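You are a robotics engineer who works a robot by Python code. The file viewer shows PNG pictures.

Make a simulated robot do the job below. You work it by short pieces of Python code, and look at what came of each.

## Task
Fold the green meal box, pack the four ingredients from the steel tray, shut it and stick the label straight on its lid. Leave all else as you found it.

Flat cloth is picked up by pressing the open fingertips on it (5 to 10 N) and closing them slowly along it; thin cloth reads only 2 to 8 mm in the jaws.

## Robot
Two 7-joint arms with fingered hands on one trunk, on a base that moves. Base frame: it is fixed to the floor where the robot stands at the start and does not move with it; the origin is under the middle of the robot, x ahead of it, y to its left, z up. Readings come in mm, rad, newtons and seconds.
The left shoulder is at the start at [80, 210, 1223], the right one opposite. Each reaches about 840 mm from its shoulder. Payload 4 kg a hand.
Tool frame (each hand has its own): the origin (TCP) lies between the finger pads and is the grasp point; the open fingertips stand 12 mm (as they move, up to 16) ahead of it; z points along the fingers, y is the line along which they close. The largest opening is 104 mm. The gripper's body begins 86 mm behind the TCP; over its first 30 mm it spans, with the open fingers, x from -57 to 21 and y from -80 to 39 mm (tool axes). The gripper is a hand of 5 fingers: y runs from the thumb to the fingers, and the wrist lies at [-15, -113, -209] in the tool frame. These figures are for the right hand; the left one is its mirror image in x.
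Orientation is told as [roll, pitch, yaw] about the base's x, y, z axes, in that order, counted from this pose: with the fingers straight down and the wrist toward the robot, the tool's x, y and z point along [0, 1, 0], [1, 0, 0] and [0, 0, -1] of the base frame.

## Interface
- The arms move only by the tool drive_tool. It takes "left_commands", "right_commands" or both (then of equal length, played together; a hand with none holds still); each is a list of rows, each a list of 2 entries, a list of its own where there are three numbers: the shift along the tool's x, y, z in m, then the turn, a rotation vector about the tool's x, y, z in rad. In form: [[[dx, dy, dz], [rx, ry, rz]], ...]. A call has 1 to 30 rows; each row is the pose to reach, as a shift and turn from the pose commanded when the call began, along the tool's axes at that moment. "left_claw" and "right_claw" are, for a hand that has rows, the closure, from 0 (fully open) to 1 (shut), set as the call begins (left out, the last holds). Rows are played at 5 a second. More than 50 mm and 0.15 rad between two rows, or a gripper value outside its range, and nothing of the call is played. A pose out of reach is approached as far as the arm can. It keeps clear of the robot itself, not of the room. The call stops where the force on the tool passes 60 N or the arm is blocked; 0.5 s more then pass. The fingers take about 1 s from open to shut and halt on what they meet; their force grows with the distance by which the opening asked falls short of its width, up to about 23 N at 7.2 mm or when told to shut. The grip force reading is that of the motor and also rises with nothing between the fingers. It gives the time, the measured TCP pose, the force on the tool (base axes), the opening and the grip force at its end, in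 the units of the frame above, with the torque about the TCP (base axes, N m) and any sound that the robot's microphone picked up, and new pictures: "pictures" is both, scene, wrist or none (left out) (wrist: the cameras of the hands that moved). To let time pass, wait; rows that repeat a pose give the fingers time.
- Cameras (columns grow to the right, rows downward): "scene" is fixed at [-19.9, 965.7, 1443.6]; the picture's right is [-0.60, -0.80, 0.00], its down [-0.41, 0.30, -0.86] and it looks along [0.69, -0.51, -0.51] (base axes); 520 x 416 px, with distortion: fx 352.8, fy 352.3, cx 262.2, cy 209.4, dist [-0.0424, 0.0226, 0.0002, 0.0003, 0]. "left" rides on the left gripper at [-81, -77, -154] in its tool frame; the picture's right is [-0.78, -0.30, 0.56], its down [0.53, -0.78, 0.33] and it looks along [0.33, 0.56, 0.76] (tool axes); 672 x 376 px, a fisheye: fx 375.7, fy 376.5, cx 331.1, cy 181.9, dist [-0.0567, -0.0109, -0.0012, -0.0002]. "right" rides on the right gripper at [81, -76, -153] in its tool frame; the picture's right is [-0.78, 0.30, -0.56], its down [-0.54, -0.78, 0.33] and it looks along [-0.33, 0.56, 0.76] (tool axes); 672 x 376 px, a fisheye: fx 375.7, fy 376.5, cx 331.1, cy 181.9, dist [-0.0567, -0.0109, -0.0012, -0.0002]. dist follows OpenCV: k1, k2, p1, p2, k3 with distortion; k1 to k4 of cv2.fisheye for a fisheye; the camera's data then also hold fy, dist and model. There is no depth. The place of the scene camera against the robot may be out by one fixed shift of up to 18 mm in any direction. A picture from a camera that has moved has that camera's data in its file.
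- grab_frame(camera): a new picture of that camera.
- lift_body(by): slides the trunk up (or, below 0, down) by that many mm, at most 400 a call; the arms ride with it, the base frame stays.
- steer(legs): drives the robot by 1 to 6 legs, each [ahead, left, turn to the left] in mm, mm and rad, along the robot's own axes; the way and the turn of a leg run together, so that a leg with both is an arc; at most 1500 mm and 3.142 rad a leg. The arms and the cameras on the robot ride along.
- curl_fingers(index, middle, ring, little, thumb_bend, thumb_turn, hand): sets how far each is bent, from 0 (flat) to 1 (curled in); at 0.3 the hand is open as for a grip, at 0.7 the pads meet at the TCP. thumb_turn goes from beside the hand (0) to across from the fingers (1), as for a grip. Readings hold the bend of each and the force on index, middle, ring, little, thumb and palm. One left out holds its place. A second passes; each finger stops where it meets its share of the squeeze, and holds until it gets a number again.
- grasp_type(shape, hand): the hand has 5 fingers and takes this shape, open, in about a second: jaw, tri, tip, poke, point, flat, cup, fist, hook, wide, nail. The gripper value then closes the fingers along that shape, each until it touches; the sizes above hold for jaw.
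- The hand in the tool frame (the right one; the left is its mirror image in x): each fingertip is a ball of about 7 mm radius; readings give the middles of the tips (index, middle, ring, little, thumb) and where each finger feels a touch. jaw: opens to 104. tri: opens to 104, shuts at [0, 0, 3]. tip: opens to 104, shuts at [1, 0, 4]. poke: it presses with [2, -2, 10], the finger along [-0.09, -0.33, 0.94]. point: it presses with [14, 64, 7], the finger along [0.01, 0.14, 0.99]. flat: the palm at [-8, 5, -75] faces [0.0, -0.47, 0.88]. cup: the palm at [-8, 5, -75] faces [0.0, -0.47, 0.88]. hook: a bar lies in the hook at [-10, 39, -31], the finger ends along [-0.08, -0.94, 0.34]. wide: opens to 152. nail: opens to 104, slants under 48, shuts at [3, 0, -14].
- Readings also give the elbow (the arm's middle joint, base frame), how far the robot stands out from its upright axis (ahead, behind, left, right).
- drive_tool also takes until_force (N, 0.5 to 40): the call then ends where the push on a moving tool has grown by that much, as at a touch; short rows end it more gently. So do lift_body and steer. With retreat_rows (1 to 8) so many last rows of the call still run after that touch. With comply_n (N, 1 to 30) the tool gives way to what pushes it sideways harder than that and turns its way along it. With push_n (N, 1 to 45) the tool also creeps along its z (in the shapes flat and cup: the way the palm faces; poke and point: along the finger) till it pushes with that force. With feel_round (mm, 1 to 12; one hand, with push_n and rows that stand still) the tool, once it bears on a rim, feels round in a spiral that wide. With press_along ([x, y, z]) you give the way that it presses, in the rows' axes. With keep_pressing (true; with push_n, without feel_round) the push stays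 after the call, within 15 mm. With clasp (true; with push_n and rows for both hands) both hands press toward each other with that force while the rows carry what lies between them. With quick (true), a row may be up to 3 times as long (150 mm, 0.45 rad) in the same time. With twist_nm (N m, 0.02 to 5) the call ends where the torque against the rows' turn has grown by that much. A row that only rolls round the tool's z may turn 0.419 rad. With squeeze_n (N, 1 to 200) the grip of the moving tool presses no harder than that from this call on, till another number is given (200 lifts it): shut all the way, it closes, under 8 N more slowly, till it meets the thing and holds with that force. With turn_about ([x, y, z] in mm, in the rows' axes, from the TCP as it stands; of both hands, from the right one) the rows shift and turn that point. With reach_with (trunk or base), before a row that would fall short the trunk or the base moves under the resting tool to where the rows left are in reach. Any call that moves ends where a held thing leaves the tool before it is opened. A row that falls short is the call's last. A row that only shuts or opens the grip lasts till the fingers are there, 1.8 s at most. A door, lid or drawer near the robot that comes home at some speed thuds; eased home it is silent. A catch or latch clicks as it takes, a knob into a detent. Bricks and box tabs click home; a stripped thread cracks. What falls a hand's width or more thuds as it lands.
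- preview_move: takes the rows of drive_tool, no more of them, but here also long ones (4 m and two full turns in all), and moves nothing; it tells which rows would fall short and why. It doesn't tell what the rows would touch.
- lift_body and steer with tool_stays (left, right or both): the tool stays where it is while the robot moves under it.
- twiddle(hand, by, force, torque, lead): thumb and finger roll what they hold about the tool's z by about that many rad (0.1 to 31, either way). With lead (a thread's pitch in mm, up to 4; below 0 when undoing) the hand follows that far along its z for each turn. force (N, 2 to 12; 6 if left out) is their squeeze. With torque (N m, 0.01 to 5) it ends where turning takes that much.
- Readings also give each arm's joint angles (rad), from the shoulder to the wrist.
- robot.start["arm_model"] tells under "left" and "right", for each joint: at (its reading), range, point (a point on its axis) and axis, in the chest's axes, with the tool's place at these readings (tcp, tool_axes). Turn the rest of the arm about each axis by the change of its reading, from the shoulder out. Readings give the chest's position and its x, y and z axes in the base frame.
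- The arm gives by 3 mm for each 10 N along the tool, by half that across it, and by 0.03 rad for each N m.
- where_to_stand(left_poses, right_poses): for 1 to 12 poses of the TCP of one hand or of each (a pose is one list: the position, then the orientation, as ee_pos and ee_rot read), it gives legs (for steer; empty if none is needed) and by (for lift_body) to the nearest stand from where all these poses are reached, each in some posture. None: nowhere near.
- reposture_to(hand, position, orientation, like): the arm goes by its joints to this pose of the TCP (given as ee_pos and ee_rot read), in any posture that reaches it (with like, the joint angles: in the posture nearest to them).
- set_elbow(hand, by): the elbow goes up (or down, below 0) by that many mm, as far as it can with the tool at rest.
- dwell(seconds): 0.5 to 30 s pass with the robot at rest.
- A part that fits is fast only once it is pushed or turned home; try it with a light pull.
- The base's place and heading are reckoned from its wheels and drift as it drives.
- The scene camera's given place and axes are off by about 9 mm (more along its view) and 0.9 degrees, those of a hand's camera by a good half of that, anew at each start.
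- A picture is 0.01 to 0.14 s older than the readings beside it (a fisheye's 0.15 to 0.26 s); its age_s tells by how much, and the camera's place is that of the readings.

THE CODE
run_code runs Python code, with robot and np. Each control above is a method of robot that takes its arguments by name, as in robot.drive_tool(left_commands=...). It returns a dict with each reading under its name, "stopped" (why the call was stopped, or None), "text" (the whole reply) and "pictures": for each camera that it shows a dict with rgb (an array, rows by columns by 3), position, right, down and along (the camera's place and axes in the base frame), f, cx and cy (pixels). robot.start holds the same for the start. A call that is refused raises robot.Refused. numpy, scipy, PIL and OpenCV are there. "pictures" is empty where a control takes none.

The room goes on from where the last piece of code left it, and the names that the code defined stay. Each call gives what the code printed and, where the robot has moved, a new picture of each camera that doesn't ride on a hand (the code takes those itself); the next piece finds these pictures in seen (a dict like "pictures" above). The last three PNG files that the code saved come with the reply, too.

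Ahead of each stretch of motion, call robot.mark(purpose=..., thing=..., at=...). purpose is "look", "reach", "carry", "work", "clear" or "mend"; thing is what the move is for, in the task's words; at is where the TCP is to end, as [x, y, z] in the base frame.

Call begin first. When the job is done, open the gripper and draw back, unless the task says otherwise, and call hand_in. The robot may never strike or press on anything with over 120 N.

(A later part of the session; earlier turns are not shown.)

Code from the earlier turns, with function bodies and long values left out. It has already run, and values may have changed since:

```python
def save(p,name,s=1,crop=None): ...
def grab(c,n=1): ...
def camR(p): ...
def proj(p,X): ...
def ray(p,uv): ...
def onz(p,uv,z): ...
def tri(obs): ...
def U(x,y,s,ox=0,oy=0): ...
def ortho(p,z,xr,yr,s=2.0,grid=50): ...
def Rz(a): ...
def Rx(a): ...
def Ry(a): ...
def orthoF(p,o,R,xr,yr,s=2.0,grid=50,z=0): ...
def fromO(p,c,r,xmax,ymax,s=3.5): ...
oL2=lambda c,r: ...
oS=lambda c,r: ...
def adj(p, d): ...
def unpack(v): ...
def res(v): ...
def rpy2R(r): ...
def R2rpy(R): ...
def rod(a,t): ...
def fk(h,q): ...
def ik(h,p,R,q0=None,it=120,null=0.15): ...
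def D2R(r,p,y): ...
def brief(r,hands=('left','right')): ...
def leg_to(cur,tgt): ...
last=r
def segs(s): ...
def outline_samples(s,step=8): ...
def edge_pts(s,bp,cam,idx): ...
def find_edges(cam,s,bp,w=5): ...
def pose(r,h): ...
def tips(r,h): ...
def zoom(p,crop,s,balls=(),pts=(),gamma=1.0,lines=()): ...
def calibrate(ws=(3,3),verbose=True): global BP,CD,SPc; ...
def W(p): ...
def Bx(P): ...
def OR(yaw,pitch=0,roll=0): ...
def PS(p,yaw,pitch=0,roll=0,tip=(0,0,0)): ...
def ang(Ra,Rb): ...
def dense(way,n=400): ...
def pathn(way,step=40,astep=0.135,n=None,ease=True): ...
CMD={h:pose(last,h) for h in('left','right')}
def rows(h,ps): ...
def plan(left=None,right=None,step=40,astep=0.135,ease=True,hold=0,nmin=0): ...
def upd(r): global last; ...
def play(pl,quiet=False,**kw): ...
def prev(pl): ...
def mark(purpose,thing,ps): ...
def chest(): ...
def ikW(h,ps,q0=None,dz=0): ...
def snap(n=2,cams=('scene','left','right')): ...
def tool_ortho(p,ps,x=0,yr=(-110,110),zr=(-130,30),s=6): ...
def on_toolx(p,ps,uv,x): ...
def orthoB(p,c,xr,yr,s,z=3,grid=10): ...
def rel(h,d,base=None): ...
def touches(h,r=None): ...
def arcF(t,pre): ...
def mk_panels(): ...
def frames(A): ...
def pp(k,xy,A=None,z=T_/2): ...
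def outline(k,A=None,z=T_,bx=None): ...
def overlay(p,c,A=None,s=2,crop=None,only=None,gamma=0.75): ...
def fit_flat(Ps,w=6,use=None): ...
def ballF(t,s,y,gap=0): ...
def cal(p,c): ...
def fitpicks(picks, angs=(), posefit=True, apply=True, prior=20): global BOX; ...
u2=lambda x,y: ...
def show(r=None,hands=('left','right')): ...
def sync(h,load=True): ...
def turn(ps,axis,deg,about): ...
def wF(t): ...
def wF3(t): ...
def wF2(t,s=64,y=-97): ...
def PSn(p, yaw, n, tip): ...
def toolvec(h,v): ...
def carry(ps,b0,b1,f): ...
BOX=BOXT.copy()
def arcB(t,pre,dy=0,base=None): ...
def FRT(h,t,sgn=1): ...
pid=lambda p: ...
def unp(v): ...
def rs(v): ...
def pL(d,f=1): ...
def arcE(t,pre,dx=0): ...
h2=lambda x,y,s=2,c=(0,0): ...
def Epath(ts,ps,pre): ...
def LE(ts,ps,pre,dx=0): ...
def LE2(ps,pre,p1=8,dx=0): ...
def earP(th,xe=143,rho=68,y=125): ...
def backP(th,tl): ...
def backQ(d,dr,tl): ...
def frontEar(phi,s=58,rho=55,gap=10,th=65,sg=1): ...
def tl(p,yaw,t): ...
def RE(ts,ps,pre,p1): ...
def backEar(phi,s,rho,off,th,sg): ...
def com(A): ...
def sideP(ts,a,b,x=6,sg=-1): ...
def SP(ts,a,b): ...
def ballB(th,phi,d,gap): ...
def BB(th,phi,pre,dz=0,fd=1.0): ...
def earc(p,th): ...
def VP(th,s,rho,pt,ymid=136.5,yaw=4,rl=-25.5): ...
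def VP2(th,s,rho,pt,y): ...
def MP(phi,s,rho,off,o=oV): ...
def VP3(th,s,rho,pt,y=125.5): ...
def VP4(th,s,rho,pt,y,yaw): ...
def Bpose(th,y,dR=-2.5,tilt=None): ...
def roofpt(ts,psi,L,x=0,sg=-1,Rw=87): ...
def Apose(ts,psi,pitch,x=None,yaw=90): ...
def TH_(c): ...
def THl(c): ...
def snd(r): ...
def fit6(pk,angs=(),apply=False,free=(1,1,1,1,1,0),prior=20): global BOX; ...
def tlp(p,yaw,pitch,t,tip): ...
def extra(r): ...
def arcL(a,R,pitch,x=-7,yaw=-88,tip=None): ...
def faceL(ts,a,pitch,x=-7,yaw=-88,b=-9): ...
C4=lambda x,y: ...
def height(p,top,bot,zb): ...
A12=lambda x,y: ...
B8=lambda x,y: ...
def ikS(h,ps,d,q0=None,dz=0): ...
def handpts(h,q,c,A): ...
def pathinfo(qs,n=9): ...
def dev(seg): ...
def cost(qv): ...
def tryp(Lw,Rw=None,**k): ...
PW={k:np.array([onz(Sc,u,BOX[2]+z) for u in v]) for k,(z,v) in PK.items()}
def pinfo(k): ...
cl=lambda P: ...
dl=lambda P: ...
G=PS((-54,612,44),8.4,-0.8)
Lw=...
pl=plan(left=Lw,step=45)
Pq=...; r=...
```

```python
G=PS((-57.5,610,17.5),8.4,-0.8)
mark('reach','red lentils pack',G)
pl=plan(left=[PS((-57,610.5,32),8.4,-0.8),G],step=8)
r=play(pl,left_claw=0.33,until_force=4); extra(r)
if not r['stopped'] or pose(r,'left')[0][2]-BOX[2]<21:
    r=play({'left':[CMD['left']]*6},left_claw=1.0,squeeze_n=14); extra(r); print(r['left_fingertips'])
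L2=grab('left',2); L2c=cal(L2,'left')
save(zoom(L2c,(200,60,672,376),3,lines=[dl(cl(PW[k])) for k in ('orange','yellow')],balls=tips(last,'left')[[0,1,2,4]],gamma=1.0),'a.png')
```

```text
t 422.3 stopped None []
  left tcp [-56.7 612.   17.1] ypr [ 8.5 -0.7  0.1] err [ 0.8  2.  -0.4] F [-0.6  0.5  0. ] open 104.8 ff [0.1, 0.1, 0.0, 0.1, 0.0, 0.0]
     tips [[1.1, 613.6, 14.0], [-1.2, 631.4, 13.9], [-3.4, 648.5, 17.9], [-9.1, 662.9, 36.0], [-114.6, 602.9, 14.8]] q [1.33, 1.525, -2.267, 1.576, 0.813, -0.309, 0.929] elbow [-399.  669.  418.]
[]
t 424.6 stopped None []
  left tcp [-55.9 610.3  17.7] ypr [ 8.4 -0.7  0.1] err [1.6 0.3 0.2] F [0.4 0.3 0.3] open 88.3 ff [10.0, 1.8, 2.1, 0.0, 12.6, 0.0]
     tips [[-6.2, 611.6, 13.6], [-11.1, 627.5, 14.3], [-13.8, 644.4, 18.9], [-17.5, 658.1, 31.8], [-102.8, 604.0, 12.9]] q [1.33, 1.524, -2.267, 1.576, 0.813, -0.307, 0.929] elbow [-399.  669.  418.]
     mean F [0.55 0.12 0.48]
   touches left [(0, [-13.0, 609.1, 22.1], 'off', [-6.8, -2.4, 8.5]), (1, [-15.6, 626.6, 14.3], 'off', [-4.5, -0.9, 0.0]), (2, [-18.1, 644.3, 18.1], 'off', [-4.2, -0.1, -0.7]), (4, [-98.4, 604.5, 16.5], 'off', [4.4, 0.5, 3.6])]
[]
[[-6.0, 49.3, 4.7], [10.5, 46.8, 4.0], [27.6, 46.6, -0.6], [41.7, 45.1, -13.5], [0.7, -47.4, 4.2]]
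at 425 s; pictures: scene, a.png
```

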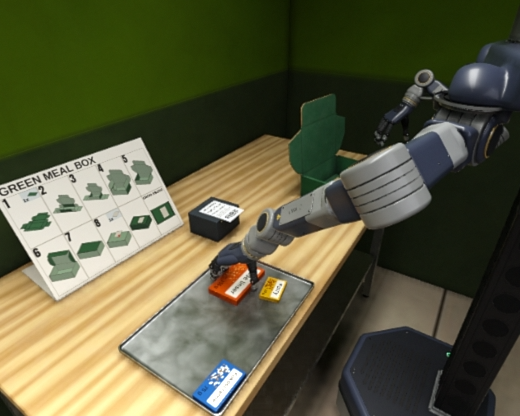

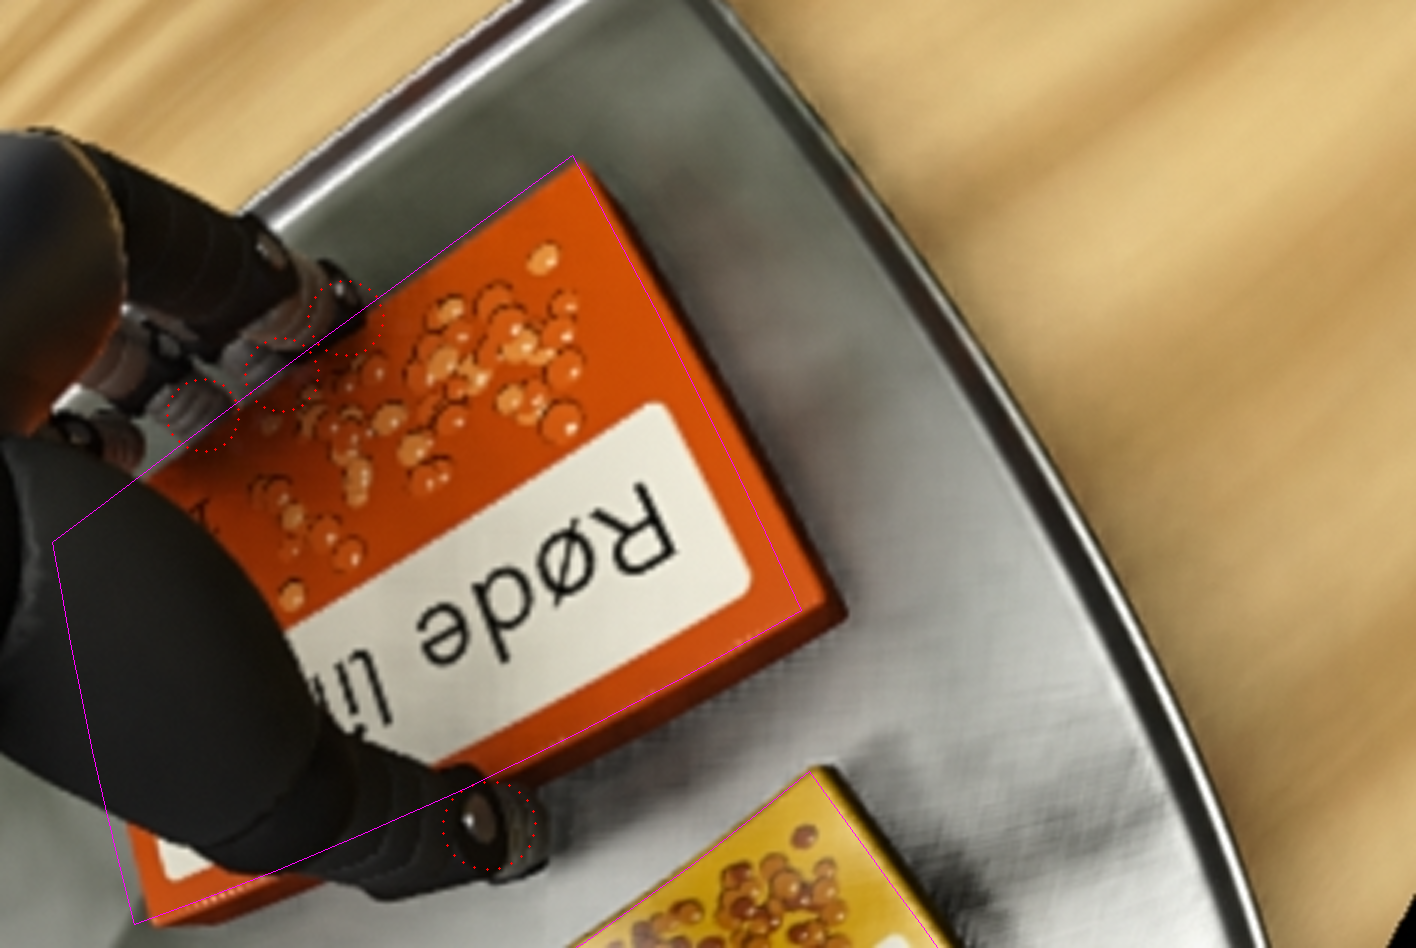

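```python
T1=PS((3,-1,44),0,-0.8)
Lw=[rel('left',(0,0,30)),PS((-54,590,100),8,-0.8),PS((-42,440,140),6,-0.8),PS((-6,80,142),1,-0.8),PS((3,0,112),0,-0.8),PS((3,-1,80),0,-0.8),T1]
pl=plan(left=Lw,step=42); pl['left']=[rel('left',(0,0,5))]+pl['left']; r=prev(pl)
if r['text'].startswith('every'):
    mark('carry','red lentils pack',PS((3,-1,30),0))
    r=play(pl); extra(r)
    if not r['stopped']:
        pl=plan(left=[PS((3,-1,24),0,-0.8)],step=5,ease=False); r=play(pl,until_force=3); extra(r)
Pq=snap(2,('left',)); save(overlay(Pq['left'],'left',only=['base','front','back']),'a.png')
```

```text
21 rows: every row is in reach
t 430.0 stopped None []
  left tcp [ 6.4  2.7 42.9] ypr [-0.1 -0.5 -0.3] err [ 3.4  3.7 -1.1] F [ 0.3 -0.5 -1.8] open 86.2 ff [8.7, 1.6, 1.7, 0.0, 12.4, 0.0]
     tips [[55.7, -3.4, 38.7], [53.3, 13.1, 39.3], [53.2, 30.7, 41.9], [52.9, 44.1, 56.5], [-42.2, 2.1, 39.4]] q [-0.407, 1.316, -1.82, 1.066, 0.757, -1.204, 1.665] elbow [-139.  301.  352.]
   touches left [(0, [48.2, -4.4, 46.5], 'off', [-7.6, -1.0, 7.8]), (1, [48.4, 13.0, 39.5], 'off', [-4.9, -0.1, 0.3]), (2, [48.3, 29.6, 42.5], 'off', [-4.9, -1.1, 0.7]), (4, [-36.4, 0.9, 40.8], 'off', [5.8, -1.2, 1.5])]
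[]
t 431.5 stopped stopped in row 5 (left hand): the force on the tool changed by as much as was asked; the commanded pose now lies on the row's line, as far along as the tool got []
  left tcp [ 4.3  0.2 29.7] ypr [ 0.  -0.6 -0.3] err [0. 0. 0.] F [-0.1 -0.3 -1.2] open 87.5 ff [8.6, 2.0, 1.9, 0.0, 12.3, 0.1]
     tips [[53.7, -5.8, 25.6], [51.2, 10.7, 26.2], [51.3, 28.3, 30.0], [50.7, 41.7, 43.4], [-43.7, 0.2, 26.3]] q [-0.419, 1.286, -1.824, 1.04, 0.733, -1.187, 1.676] elbow [-140.  299.  339.]
   touches left [(0, [46.1, -6.6, 33.0], 'off', [-7.6, -0.8, 7.4]), (1, [45.7, 10.9, 26.3], 'off', [-5.5, 0.2, 0.1]), (2, [46.6, 27.9, 31.0], 'off', [-4.7, -0.4, 1.0]), (4, [-39.2, 0.4, 27.1], 'off', [4.5, 0.2, 0.8])]
["stopped in row 5 (left hand): the force on the tool changed by as much as was asked; the commanded pose now lies on the row's line, as far along as the tool got"]
at 432 s; pictures: scene, a.png
```

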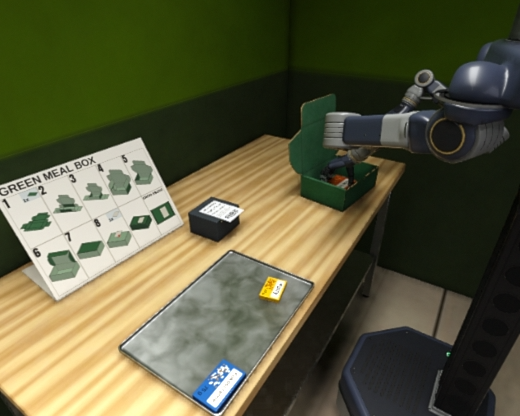

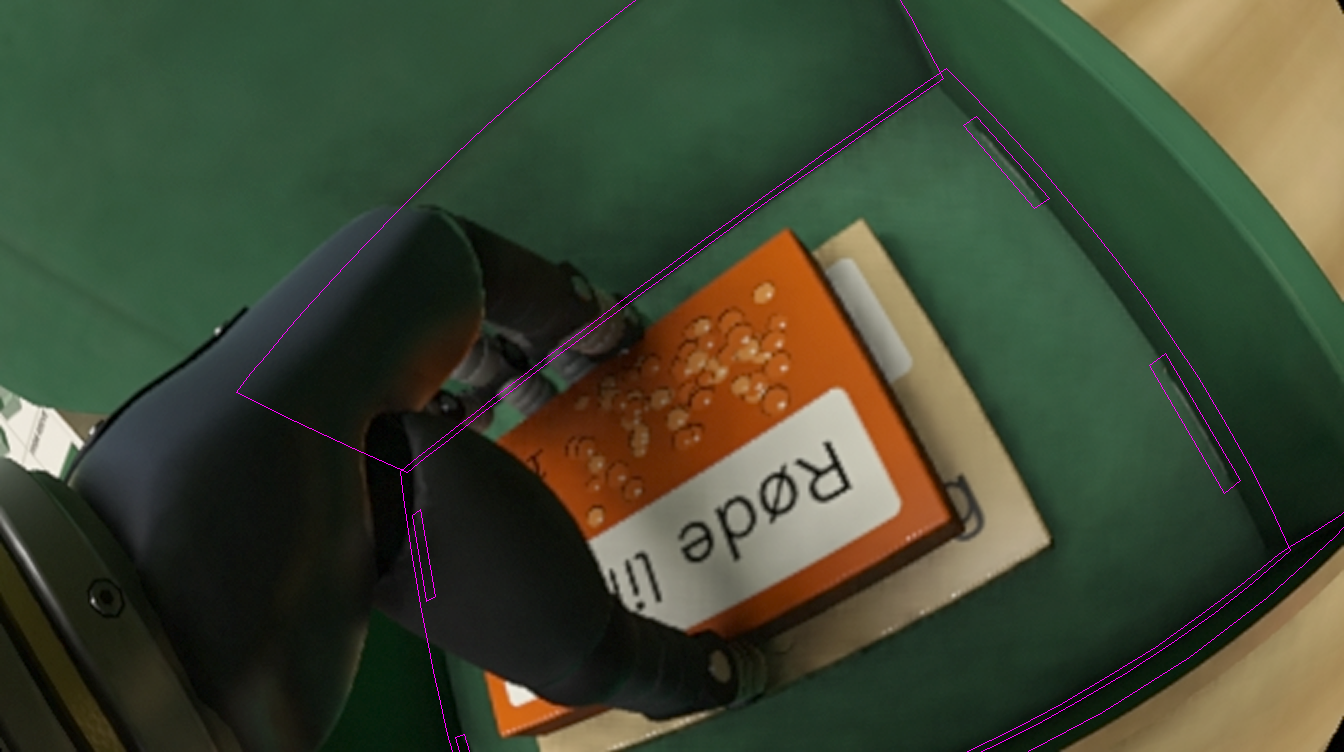

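```python
G=PS((-233,836,52),7,-0.8)
Lw=[rel('left',(0,0,40)),rel('left',(0,0,82)),PS((-12,90,140),2,-0.8),PS((-130,560,125),6,-0.8),PS((-222,810,90),7,-0.8),G]
pl=plan(left=Lw,step=46); pl['left']=[CMD['left']]*1+pl['left']; r=prev(pl)
if r['text'].startswith('every'):
    mark('clear','red lentils pack',rel('left',(0,0,82)))
    r=play({'left':pl['left'][:4]},left_claw=0.33); extra(r)
    if not r['stopped']:
        mark('reach','coconut cream pack',G)
        r=play({'left':pl['left'][4:]},left_claw=0.47); extra(r)
        L2=grab('left',3); L2c=cal(L2,'left')
        save(zoom(L2c,(200,60,672,376),3,lines=[dl(cl(PW['blue']))],balls=tips(last,'left')[[0,1,2,4]],gamma=1.0),'a.png')
        S2=cal(grab('scene',3),'scene'); save(zoom(S2,(130,290,290,416),7,balls=tips(last,'left')[[0,1,2,4]]),'b.png')
```

```text
24 rows: every row is in reach
t 433.8 stopped None []
  left tcp [  0.4  20.7 130.1] ypr [ 0.9 -0.9  0.3] err [-0.  -2.2  1.7] F [0.4 1.1 0.5] open 104.2 ff [0.1, 0.1, 0.1, 0.0, 0.0, 0.0]
     tips [[58.7, 15.6, 127.5], [58.3, 32.4, 126.8], [57.7, 49.9, 131.7], [56.9, 64.9, 150.0], [-58.2, 19.6, 126.6]] q [-0.304, 1.468, -1.731, 1.279, 0.845, -1.384, 1.627] elbow [-125.  331.  390.]
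[]
t 440.3 stopped None []
  left tcp [-234.   835.1   59.3] ypr [ 6.9 -0.7  0.3] err [-1.  -0.9  7.3] F [ 1.1 -0.7  0.3] open 79.4 ff [0.0, 0.0, 0.1, 0.0, 0.0, 0.0]
     tips [[-185.2, 835.0, 55.7], [-189.2, 851.7, 56.4], [-189.7, 868.5, 59.7], [-193.0, 883.0, 74.6], [-282.1, 828.9, 55.8]] q [1.489, 0.74, -0.337, 1.072, 0.831, -1.501, -1.136] elbow [-435.  556.  187.]
[]
at 440 s; pictures: scene, a.png, b.png
```

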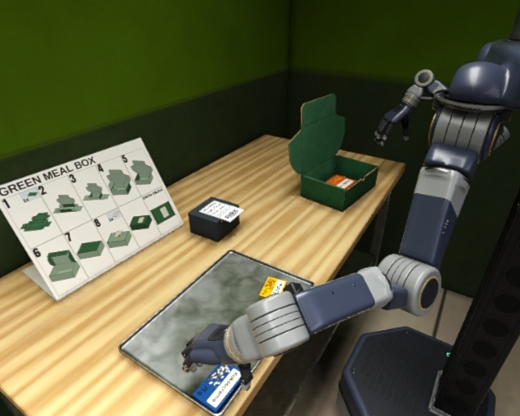

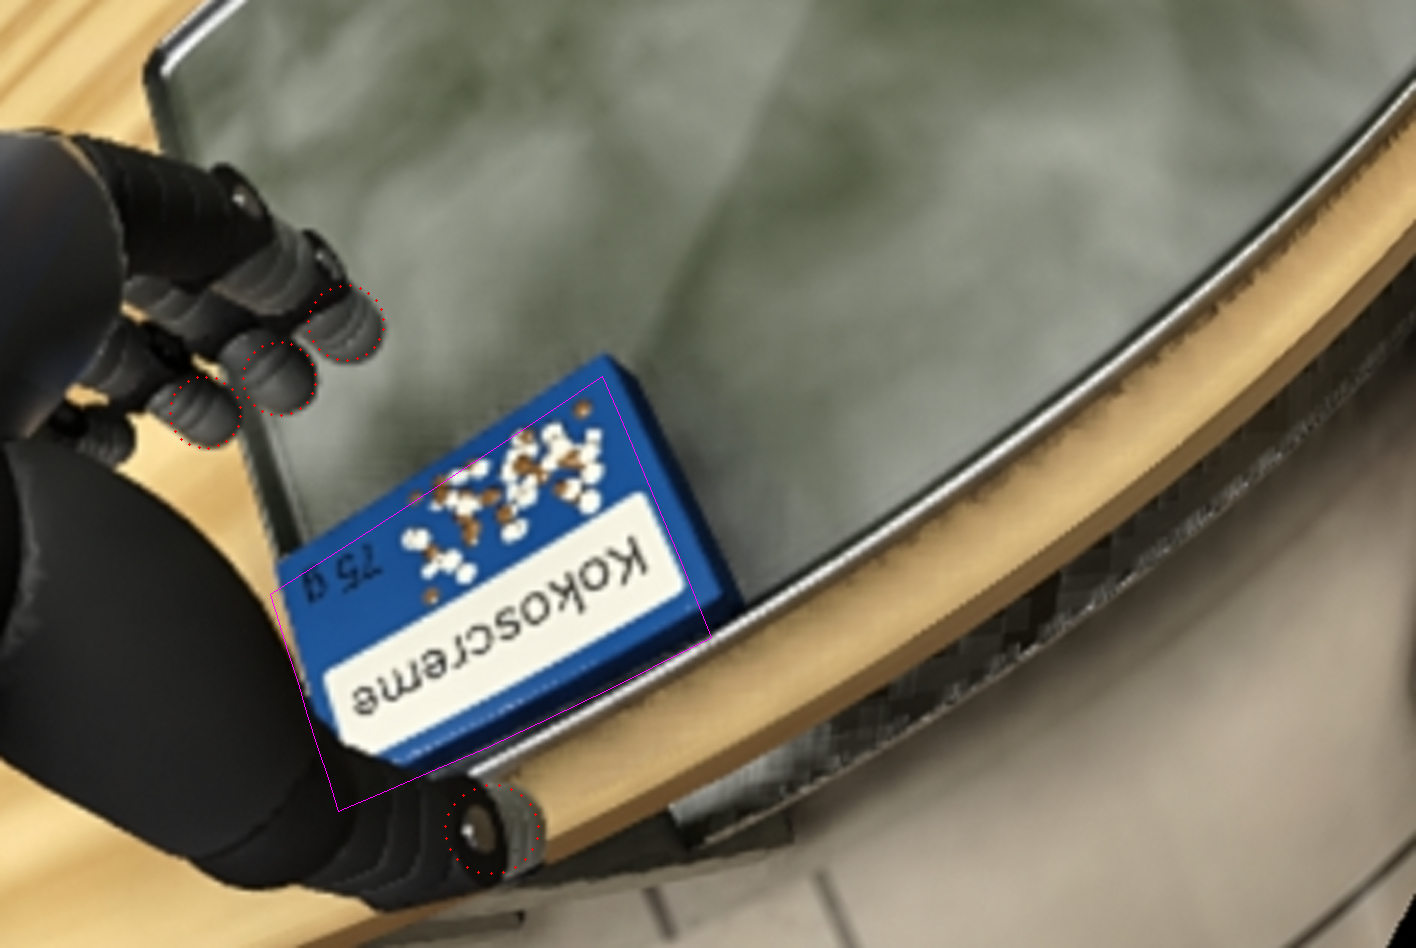

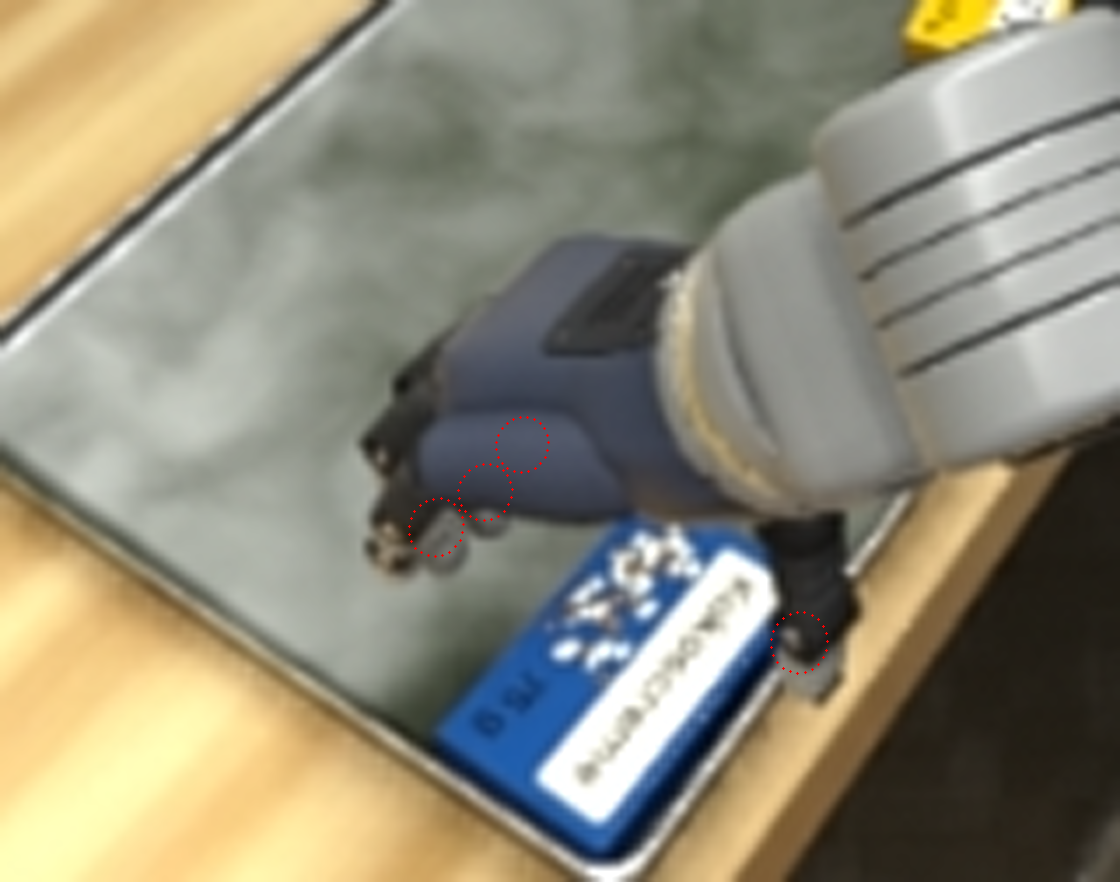

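```python
L2=grab('left',6); L2c=cal(L2,'left')
save(zoom(L2c,(370,165,470,295),8,gamma=0.6),'a.png')
save(zoom(L2c,(275,225,385,330),9,gamma=0.6),'b.png')
U=lambda x,y:h2(x,y,3,(200,60))
for z in (18.5,21,24):
    P=np.array([Bx(onz(L2c,U(*u),BOX[2]+z)) for u in [(278,558),(605,352),(722,592),(400,765)]]); print(z,P[:,:2].round(1).tolist(),np.linalg.norm(np.diff(P,axis=0),axis=1).round(1))
for z in (8,10,12):
    P=np.array([Bx(onz(L2c,U(*u),BOX[2]+z)) for u in [(470,778),(745,612),(1100,365),(1410,92)]]); print('rim',z,P[:,:2].round(1).tolist())
print(Bx(PW['blue']).round(1))
```

```text
18.5 [[-204.1, 887.5], [-195.1, 800.4], [-249.7, 793.7], [-258.6, 866.6]] [87.6 55.  73.5]
21 [[-205.4, 885.6], [-196.5, 799.6], [-250.4, 793.0], [-259.2, 865.0]] [86.4 54.3 72.5]
24 [[-207.0, 883.3], [-198.3, 798.8], [-251.2, 792.3], [-259.9, 863.1]] [85.  53.4 71.3]
rim 8 [[-263.6, 857.6], [-252.1, 793.3], [-240.3, 713.2], [-227.7, 613.3]]
rim 10 [[-264.0, 856.5], [-252.6, 792.9], [-240.9, 713.5], [-228.5, 614.6]]
rim 12 [[-264.4, 855.3], [-253.1, 792.4], [-241.6, 713.8], [-229.3, 615.9]]
[[-211.5  891.4   18.5]
 [-199.6  802.5   18.5]
 [-256.5  798.1   18.5]
 [-264.   883.8   18.5]]
at 440 s; pictures: a.png, b.png
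```

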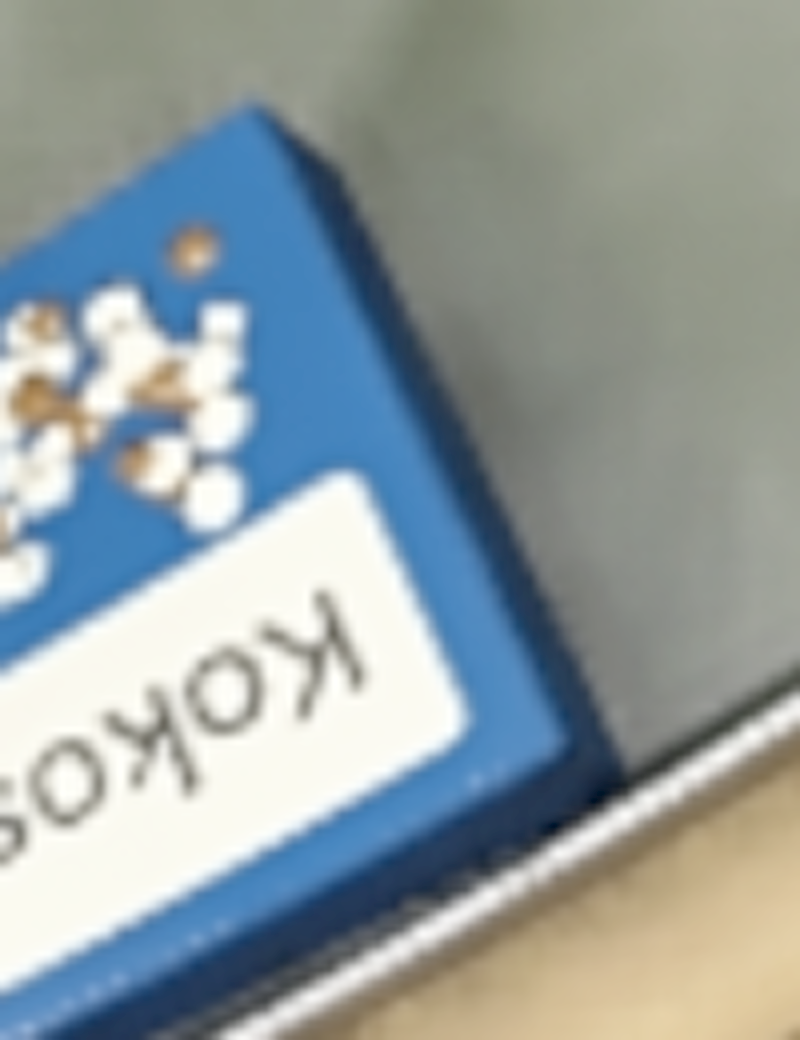

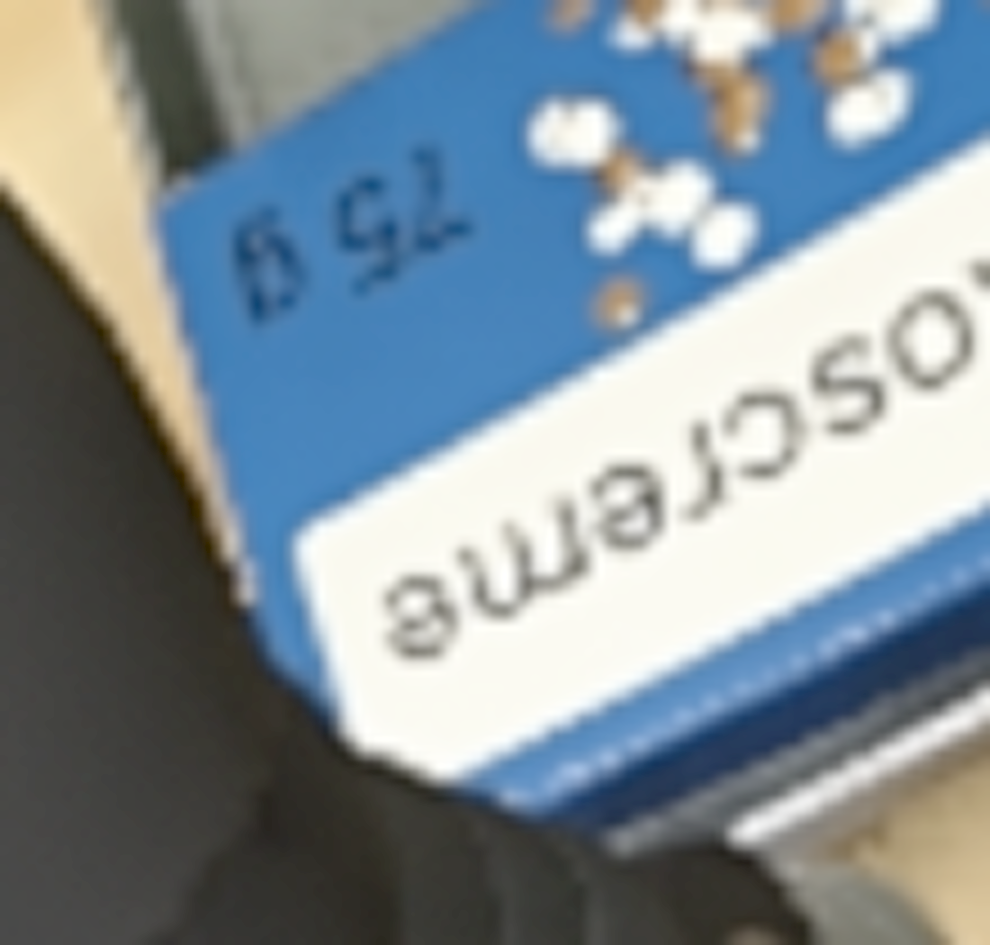

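```python
off=Bx(CMD['left'][0])-Bx(pose(last,'left')[0]); print(off)
G=PS(np.array((-222.5,837,15))+off*[1,1,0.6],6.5,2)
mark('reach','coconut cream pack',G)
pl=plan(left=[PS(np.array((-222.5,837,34))+off*[1,1,0.6],6.5,2)],hold=0)
r=play(pl,left_claw=0.55)
L2=grab('left',2); L2c=cal(L2,'left')
BL=W(np.array([(-204.1,887.5,18.5),(-195.1,800.4,18.5),(-249.7,793.7,18.5),(-258.8,881,18.5)]))
RIM=W(np.array([(-264,856.5,10),(-252.6,792.9,10)]))
save(zoom(L2c,(240,130,500,376),4,lines=[dl(cl(BL)),dl(RIM)],balls=tips(last,'left')[[0,1,2,4]],gamma=0.7),'a.png')
```

```text
[ 1.01  0.88 -7.3 ]
t 441.1 stopped None []
  left tcp [-223.1  838.1   35.2] ypr [6.5 1.8 0.2] err [-1.6  0.3  5.6] F [0.1 0.2 0.8] open 67.1 ff [0.0, 0.1, 0.0, 0.1, 0.1, 0.0]
     tips [[-182.5, 836.8, 29.7], [-182.6, 854.7, 30.7], [-184.6, 870.9, 33.6], [-183.7, 884.9, 48.0], [-264.5, 833.8, 33.3]] q [1.447, 0.754, -0.356, 0.988, 0.801, -1.442, -1.148] elbow [-425.  560.  189.]
at 441 s; pictures: scene, a.png
```

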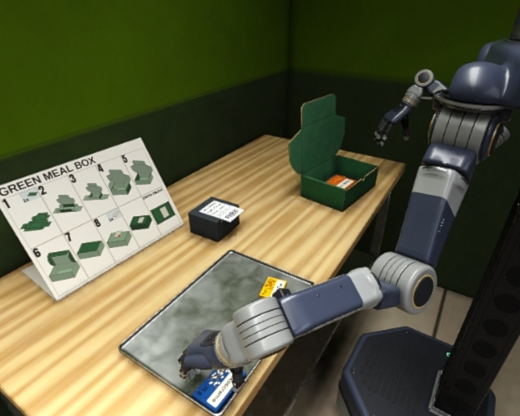

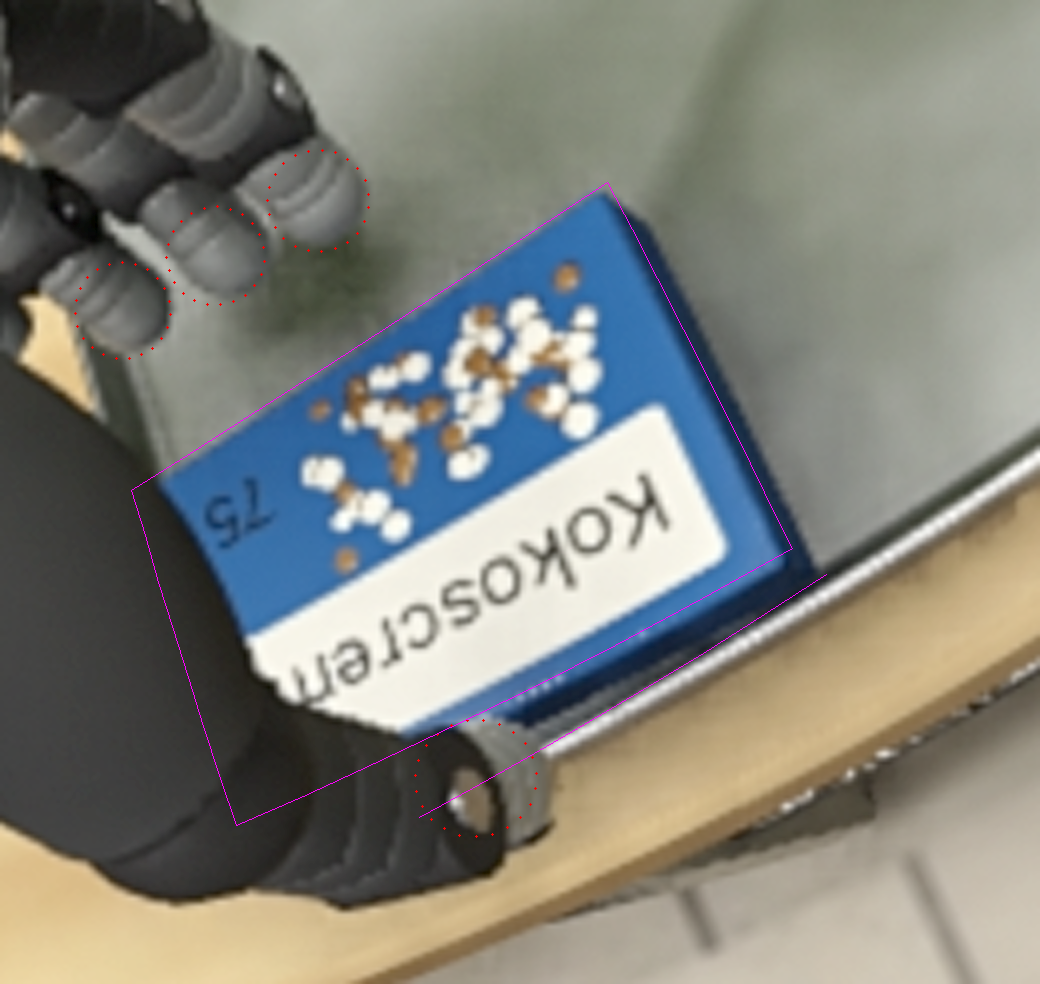

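```python
pl={'left':[rel('left',d) for d in [(-1.5,0,-5),(-2,0,-10),(-2,0,-14),(-2,0,-18),(-2,0,-22),(-2,0,-25)]]}
r=play(pl,until_force=2); extra(r)
L2=grab('left',2); L2c=cal(L2,'left')
save(zoom(L2c,(240,130,500,376),4,lines=[dl(cl(BL)),dl(RIM)],balls=tips(last,'left')[[0,1,2,4]],gamma=0.7),'a.png')
```

```text
t 442.8 stopped stopped in row 6 (left hand): the force on the tool changed by as much as was asked; the commanded pose now lies on the row's line, as far along as the tool got []
  left tcp [-225.1  838.1   17.5] ypr [6.5 1.9 0.2] err [0. 0. 0.] F [-1.  -0.1  0.8] open 68.4 ff [0.0, 0.0, 0.1, 0.0, 0.6, 0.1]
     tips [[-183.5, 836.8, 11.9], [-186.0, 853.9, 12.7], [-186.7, 870.8, 15.8], [-185.7, 884.9, 30.2], [-268.4, 833.2, 15.7]] q [1.442, 0.74, -0.351, 0.946, 0.799, -1.405, -1.182] elbow [-427.  556.  184.]
   touches left [(4, [-263.2, 834.3, 12.3], 'off', [5.2, 1.0, -3.5])]
["stopped in row 6 (left hand): the force on the tool changed by as much as was asked; the commanded pose now lies on the row's line, as far along as the tool got"]
at 443 s; pictures: scene, a.png
```

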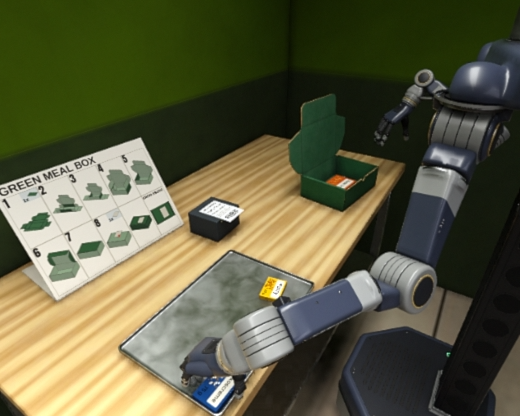

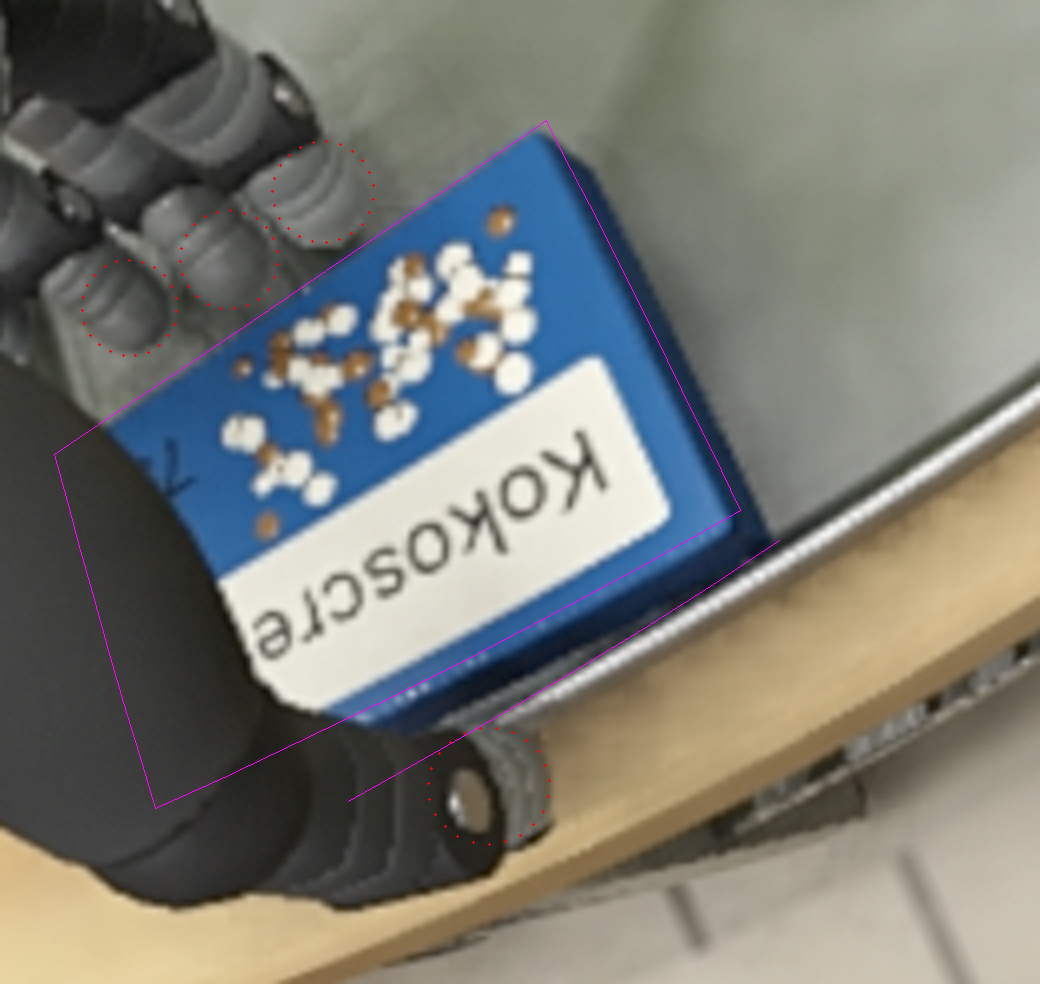

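```python
p0=Bx(CMD['left'][0])
Lw=[PS(p0+(1,0.3,3.2),6.5,2),PS(p0+(7,1.5,3.6),6.5,2),PS(p0+(14,2.7,3.0),6.5,1.5),PS(p0+(19,3.4,0.5),6.5,0.5),PS(p0+(19.5,3.4,-1.5),6.5,-0.5)]
mark('work','coconut cream pack, off the rim',Lw[-1])
r=play({'left':Lw},until_force=4); extra(r)
L2=grab('left',2); L2c=cal(L2,'left')
save(zoom(L2c,(240,130,500,376),4,lines=[dl(cl(BL)),dl(RIM)],balls=tips(last,'left')[[0,1,2,4]],gamma=0.7),'a.png')
```

```text
t 444.4 stopped stopped in row 5 (left hand): the force on the tool changed by as much as was asked; the commanded pose now lies on the row's line, as far along as the tool got []
  left tcp [-212.3  840.3   20.1] ypr [6.5 1.8 0.2] err [-0.3 -0.   0.3] F [-2.3 -0.2  1.1] open 68.4 ff [0.0, 0.0, 0.1, 0.0, 3.6, 0.0]
     tips [[-170.6, 839.0, 14.6], [-173.2, 856.1, 15.4], [-173.9, 873.1, 18.5], [-173.0, 887.1, 32.9], [-255.6, 835.4, 18.3]] q [1.41, 0.759, -0.349, 0.927, 0.796, -1.389, -1.161] elbow [-423.  560.  190.]
   touches left [(4, [-257.5, 839.0, 12.1], 'off', [-1.9, 3.6, -6.1])]
["stopped in row 5 (left hand): the force on the tool changed by as much as was asked; the commanded pose now lies on the row's line, as far along as the tool got"]
at 444 s; pictures: scene, a.png
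```

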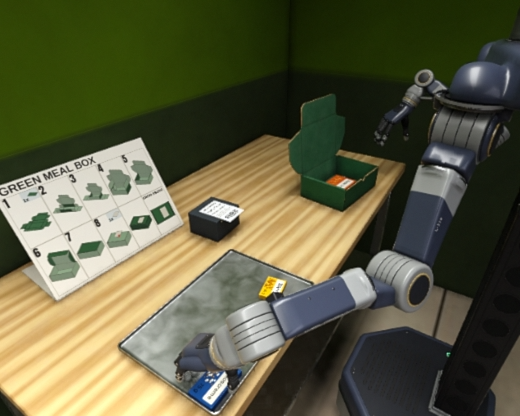

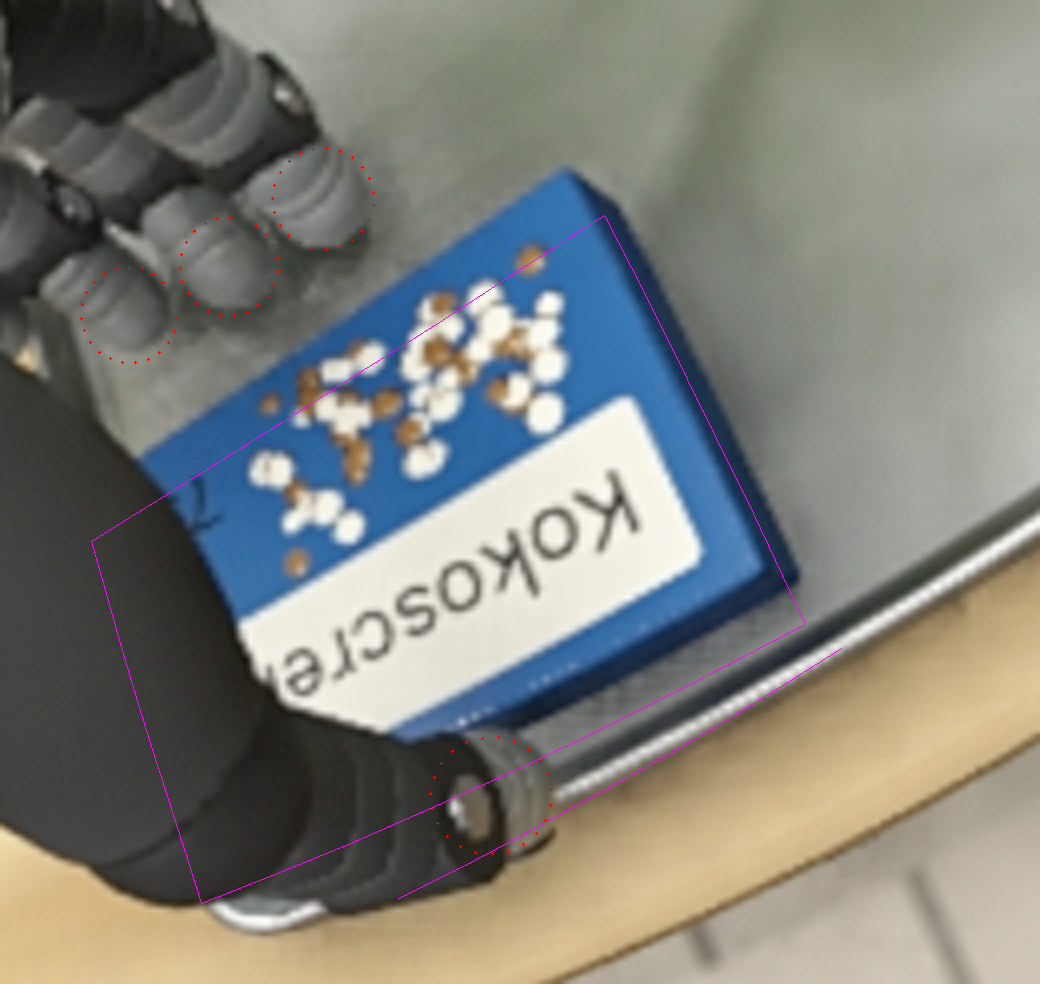

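```python
sync('left',False); p0=Bx(CMD['left'][0])
Lw=[PS(p0+(3,0.4,0.8),6.5,1.5),PS(p0+(9,1.2,-0.2),6.5,0.8),PS(p0+(12,1.6,-3.5),6.5,-0.5)]
r=play({'left':Lw},until_force=5); extra(r)
print(Bx(tips(last,'left'))[4])
if Bx(tips(last,'left'))[4][2]<16.5:
    mark('reach','coconut cream pack',CMD['left'])
    r=play({'left':[CMD['left']]*5},left_claw=1.0,squeeze_n=12); extra(r)
L2=grab('left',2); L2c=cal(L2,'left')
save(zoom(L2c,(240,130,500,376),4,lines=[dl(cl(BL)),dl(RIM)],balls=tips(last,'left')[[0,1,2,4]],gamma=0.7),'a.png')
```

```text
t 446.3 stopped stopped in row 3 (left hand): the force on the tool changed by as much as was asked; the commanded pose now lies on the row's line, as far along as the tool got []
  left tcp [-201.8  841.7   21.3] ypr [6.5 0.4 0. ] err [-0.3  0.1  0.6] F [-2.3  0.4  1.9] open 68.4 ff [0.0, 0.0, 0.0, 0.0, 4.6, 0.1]
     tips [[-160.0, 840.5, 16.8], [-162.5, 857.6, 17.5], [-163.4, 874.5, 20.6], [-162.8, 888.6, 35.0], [-243.7, 836.8, 18.4]] q [1.393, 0.766, -0.337, 0.906, 0.813, -1.37, -1.166] elbow [-415.  563.  191.]
   touches left [(4, [-246.1, 839.7, 11.0], 'off', [-2.4, 2.8, -7.4])]
["stopped in row 3 (left hand): the force on the tool changed by as much as was asked; the commanded pose now lies on the row's line, as far along as the tool got"]
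[-243.7   836.83   18.4 ]
at 446 s; pictures: scene, a.png
```

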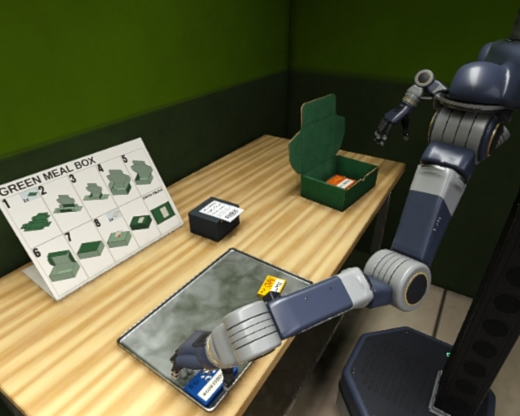

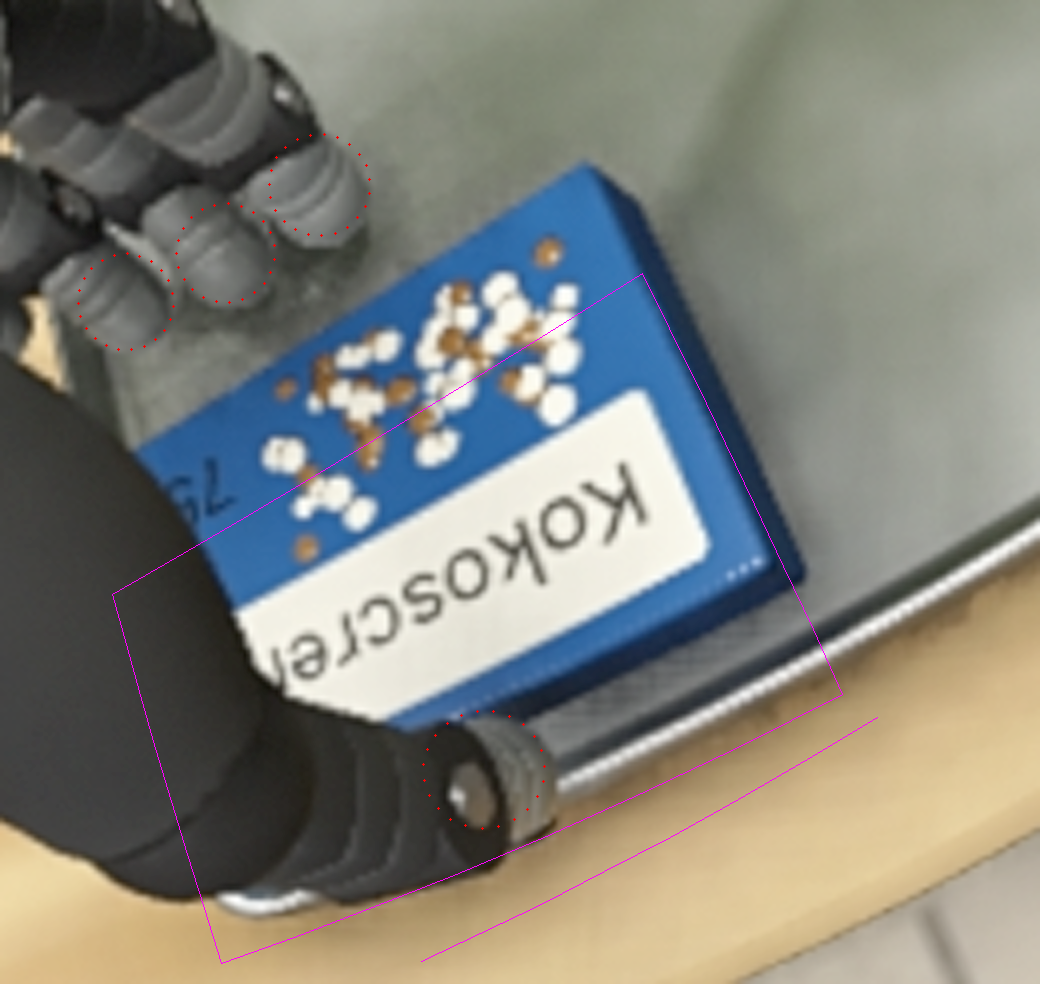

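```python
sync('left',False); p0=Bx(CMD['left'][0])
Lw=[PS(p0+d,6.5,pt) for d,pt in [((0,0,3),0.4),((4,0.5,3),0.4),((9,1.2,2),0.2),((11.5,1.5,-1.5),0),((11.5,1.5,-5),-0.5)]]
mark('mend','coconut cream pack, off the rim',Lw[-1])
r=play({'left':Lw},until_force=4); extra(r)
if Bx(tips(last,'left'))[4][2]<16.5:
    mark('reach','coconut cream pack',CMD['left'])
    r=play({'left':[CMD['left']]*5},left_claw=1.0,squeeze_n=12); extra(r)
L2=grab('left',2); L2c=cal(L2,'left')
save(zoom(L2c,(240,130,500,376),4,lines=[dl(cl(BL)),dl(RIM)],balls=tips(last,'left')[[0,1,2,4]],gamma=0.7),'a.png')
```

```text
t 447.8 stopped stopped in row 5 (left hand): the force on the tool changed by as much as was asked; the commanded pose now lies on the row's line, as far along as the tool got []
  left tcp [-189.5  842.6   22.7] ypr [6.5 0.4 0. ] err [-0.1  0.   0.9] F [-0.5  0.2  2.9] open 69.0 ff [0.0, 0.1, 0.0, 0.0, 3.9, 0.0]
     tips [[-147.7, 841.4, 18.2], [-150.3, 858.5, 18.9], [-151.1, 875.4, 22.0], [-150.5, 889.5, 36.4], [-231.5, 837.7, 19.8]] q [1.367, 0.778, -0.335, 0.888, 0.812, -1.354, -1.152] elbow [-411.  568.  194.]
   touches left [(4, [-235.4, 838.8, 11.8], 'off', [-3.9, 1.1, -8.0])]
["stopped in row 5 (left hand): the force on the tool changed by as much as was asked; the commanded pose now lies on the row's line, as far along as the tool got"]
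at 448 s; pictures: scene, a.png
```

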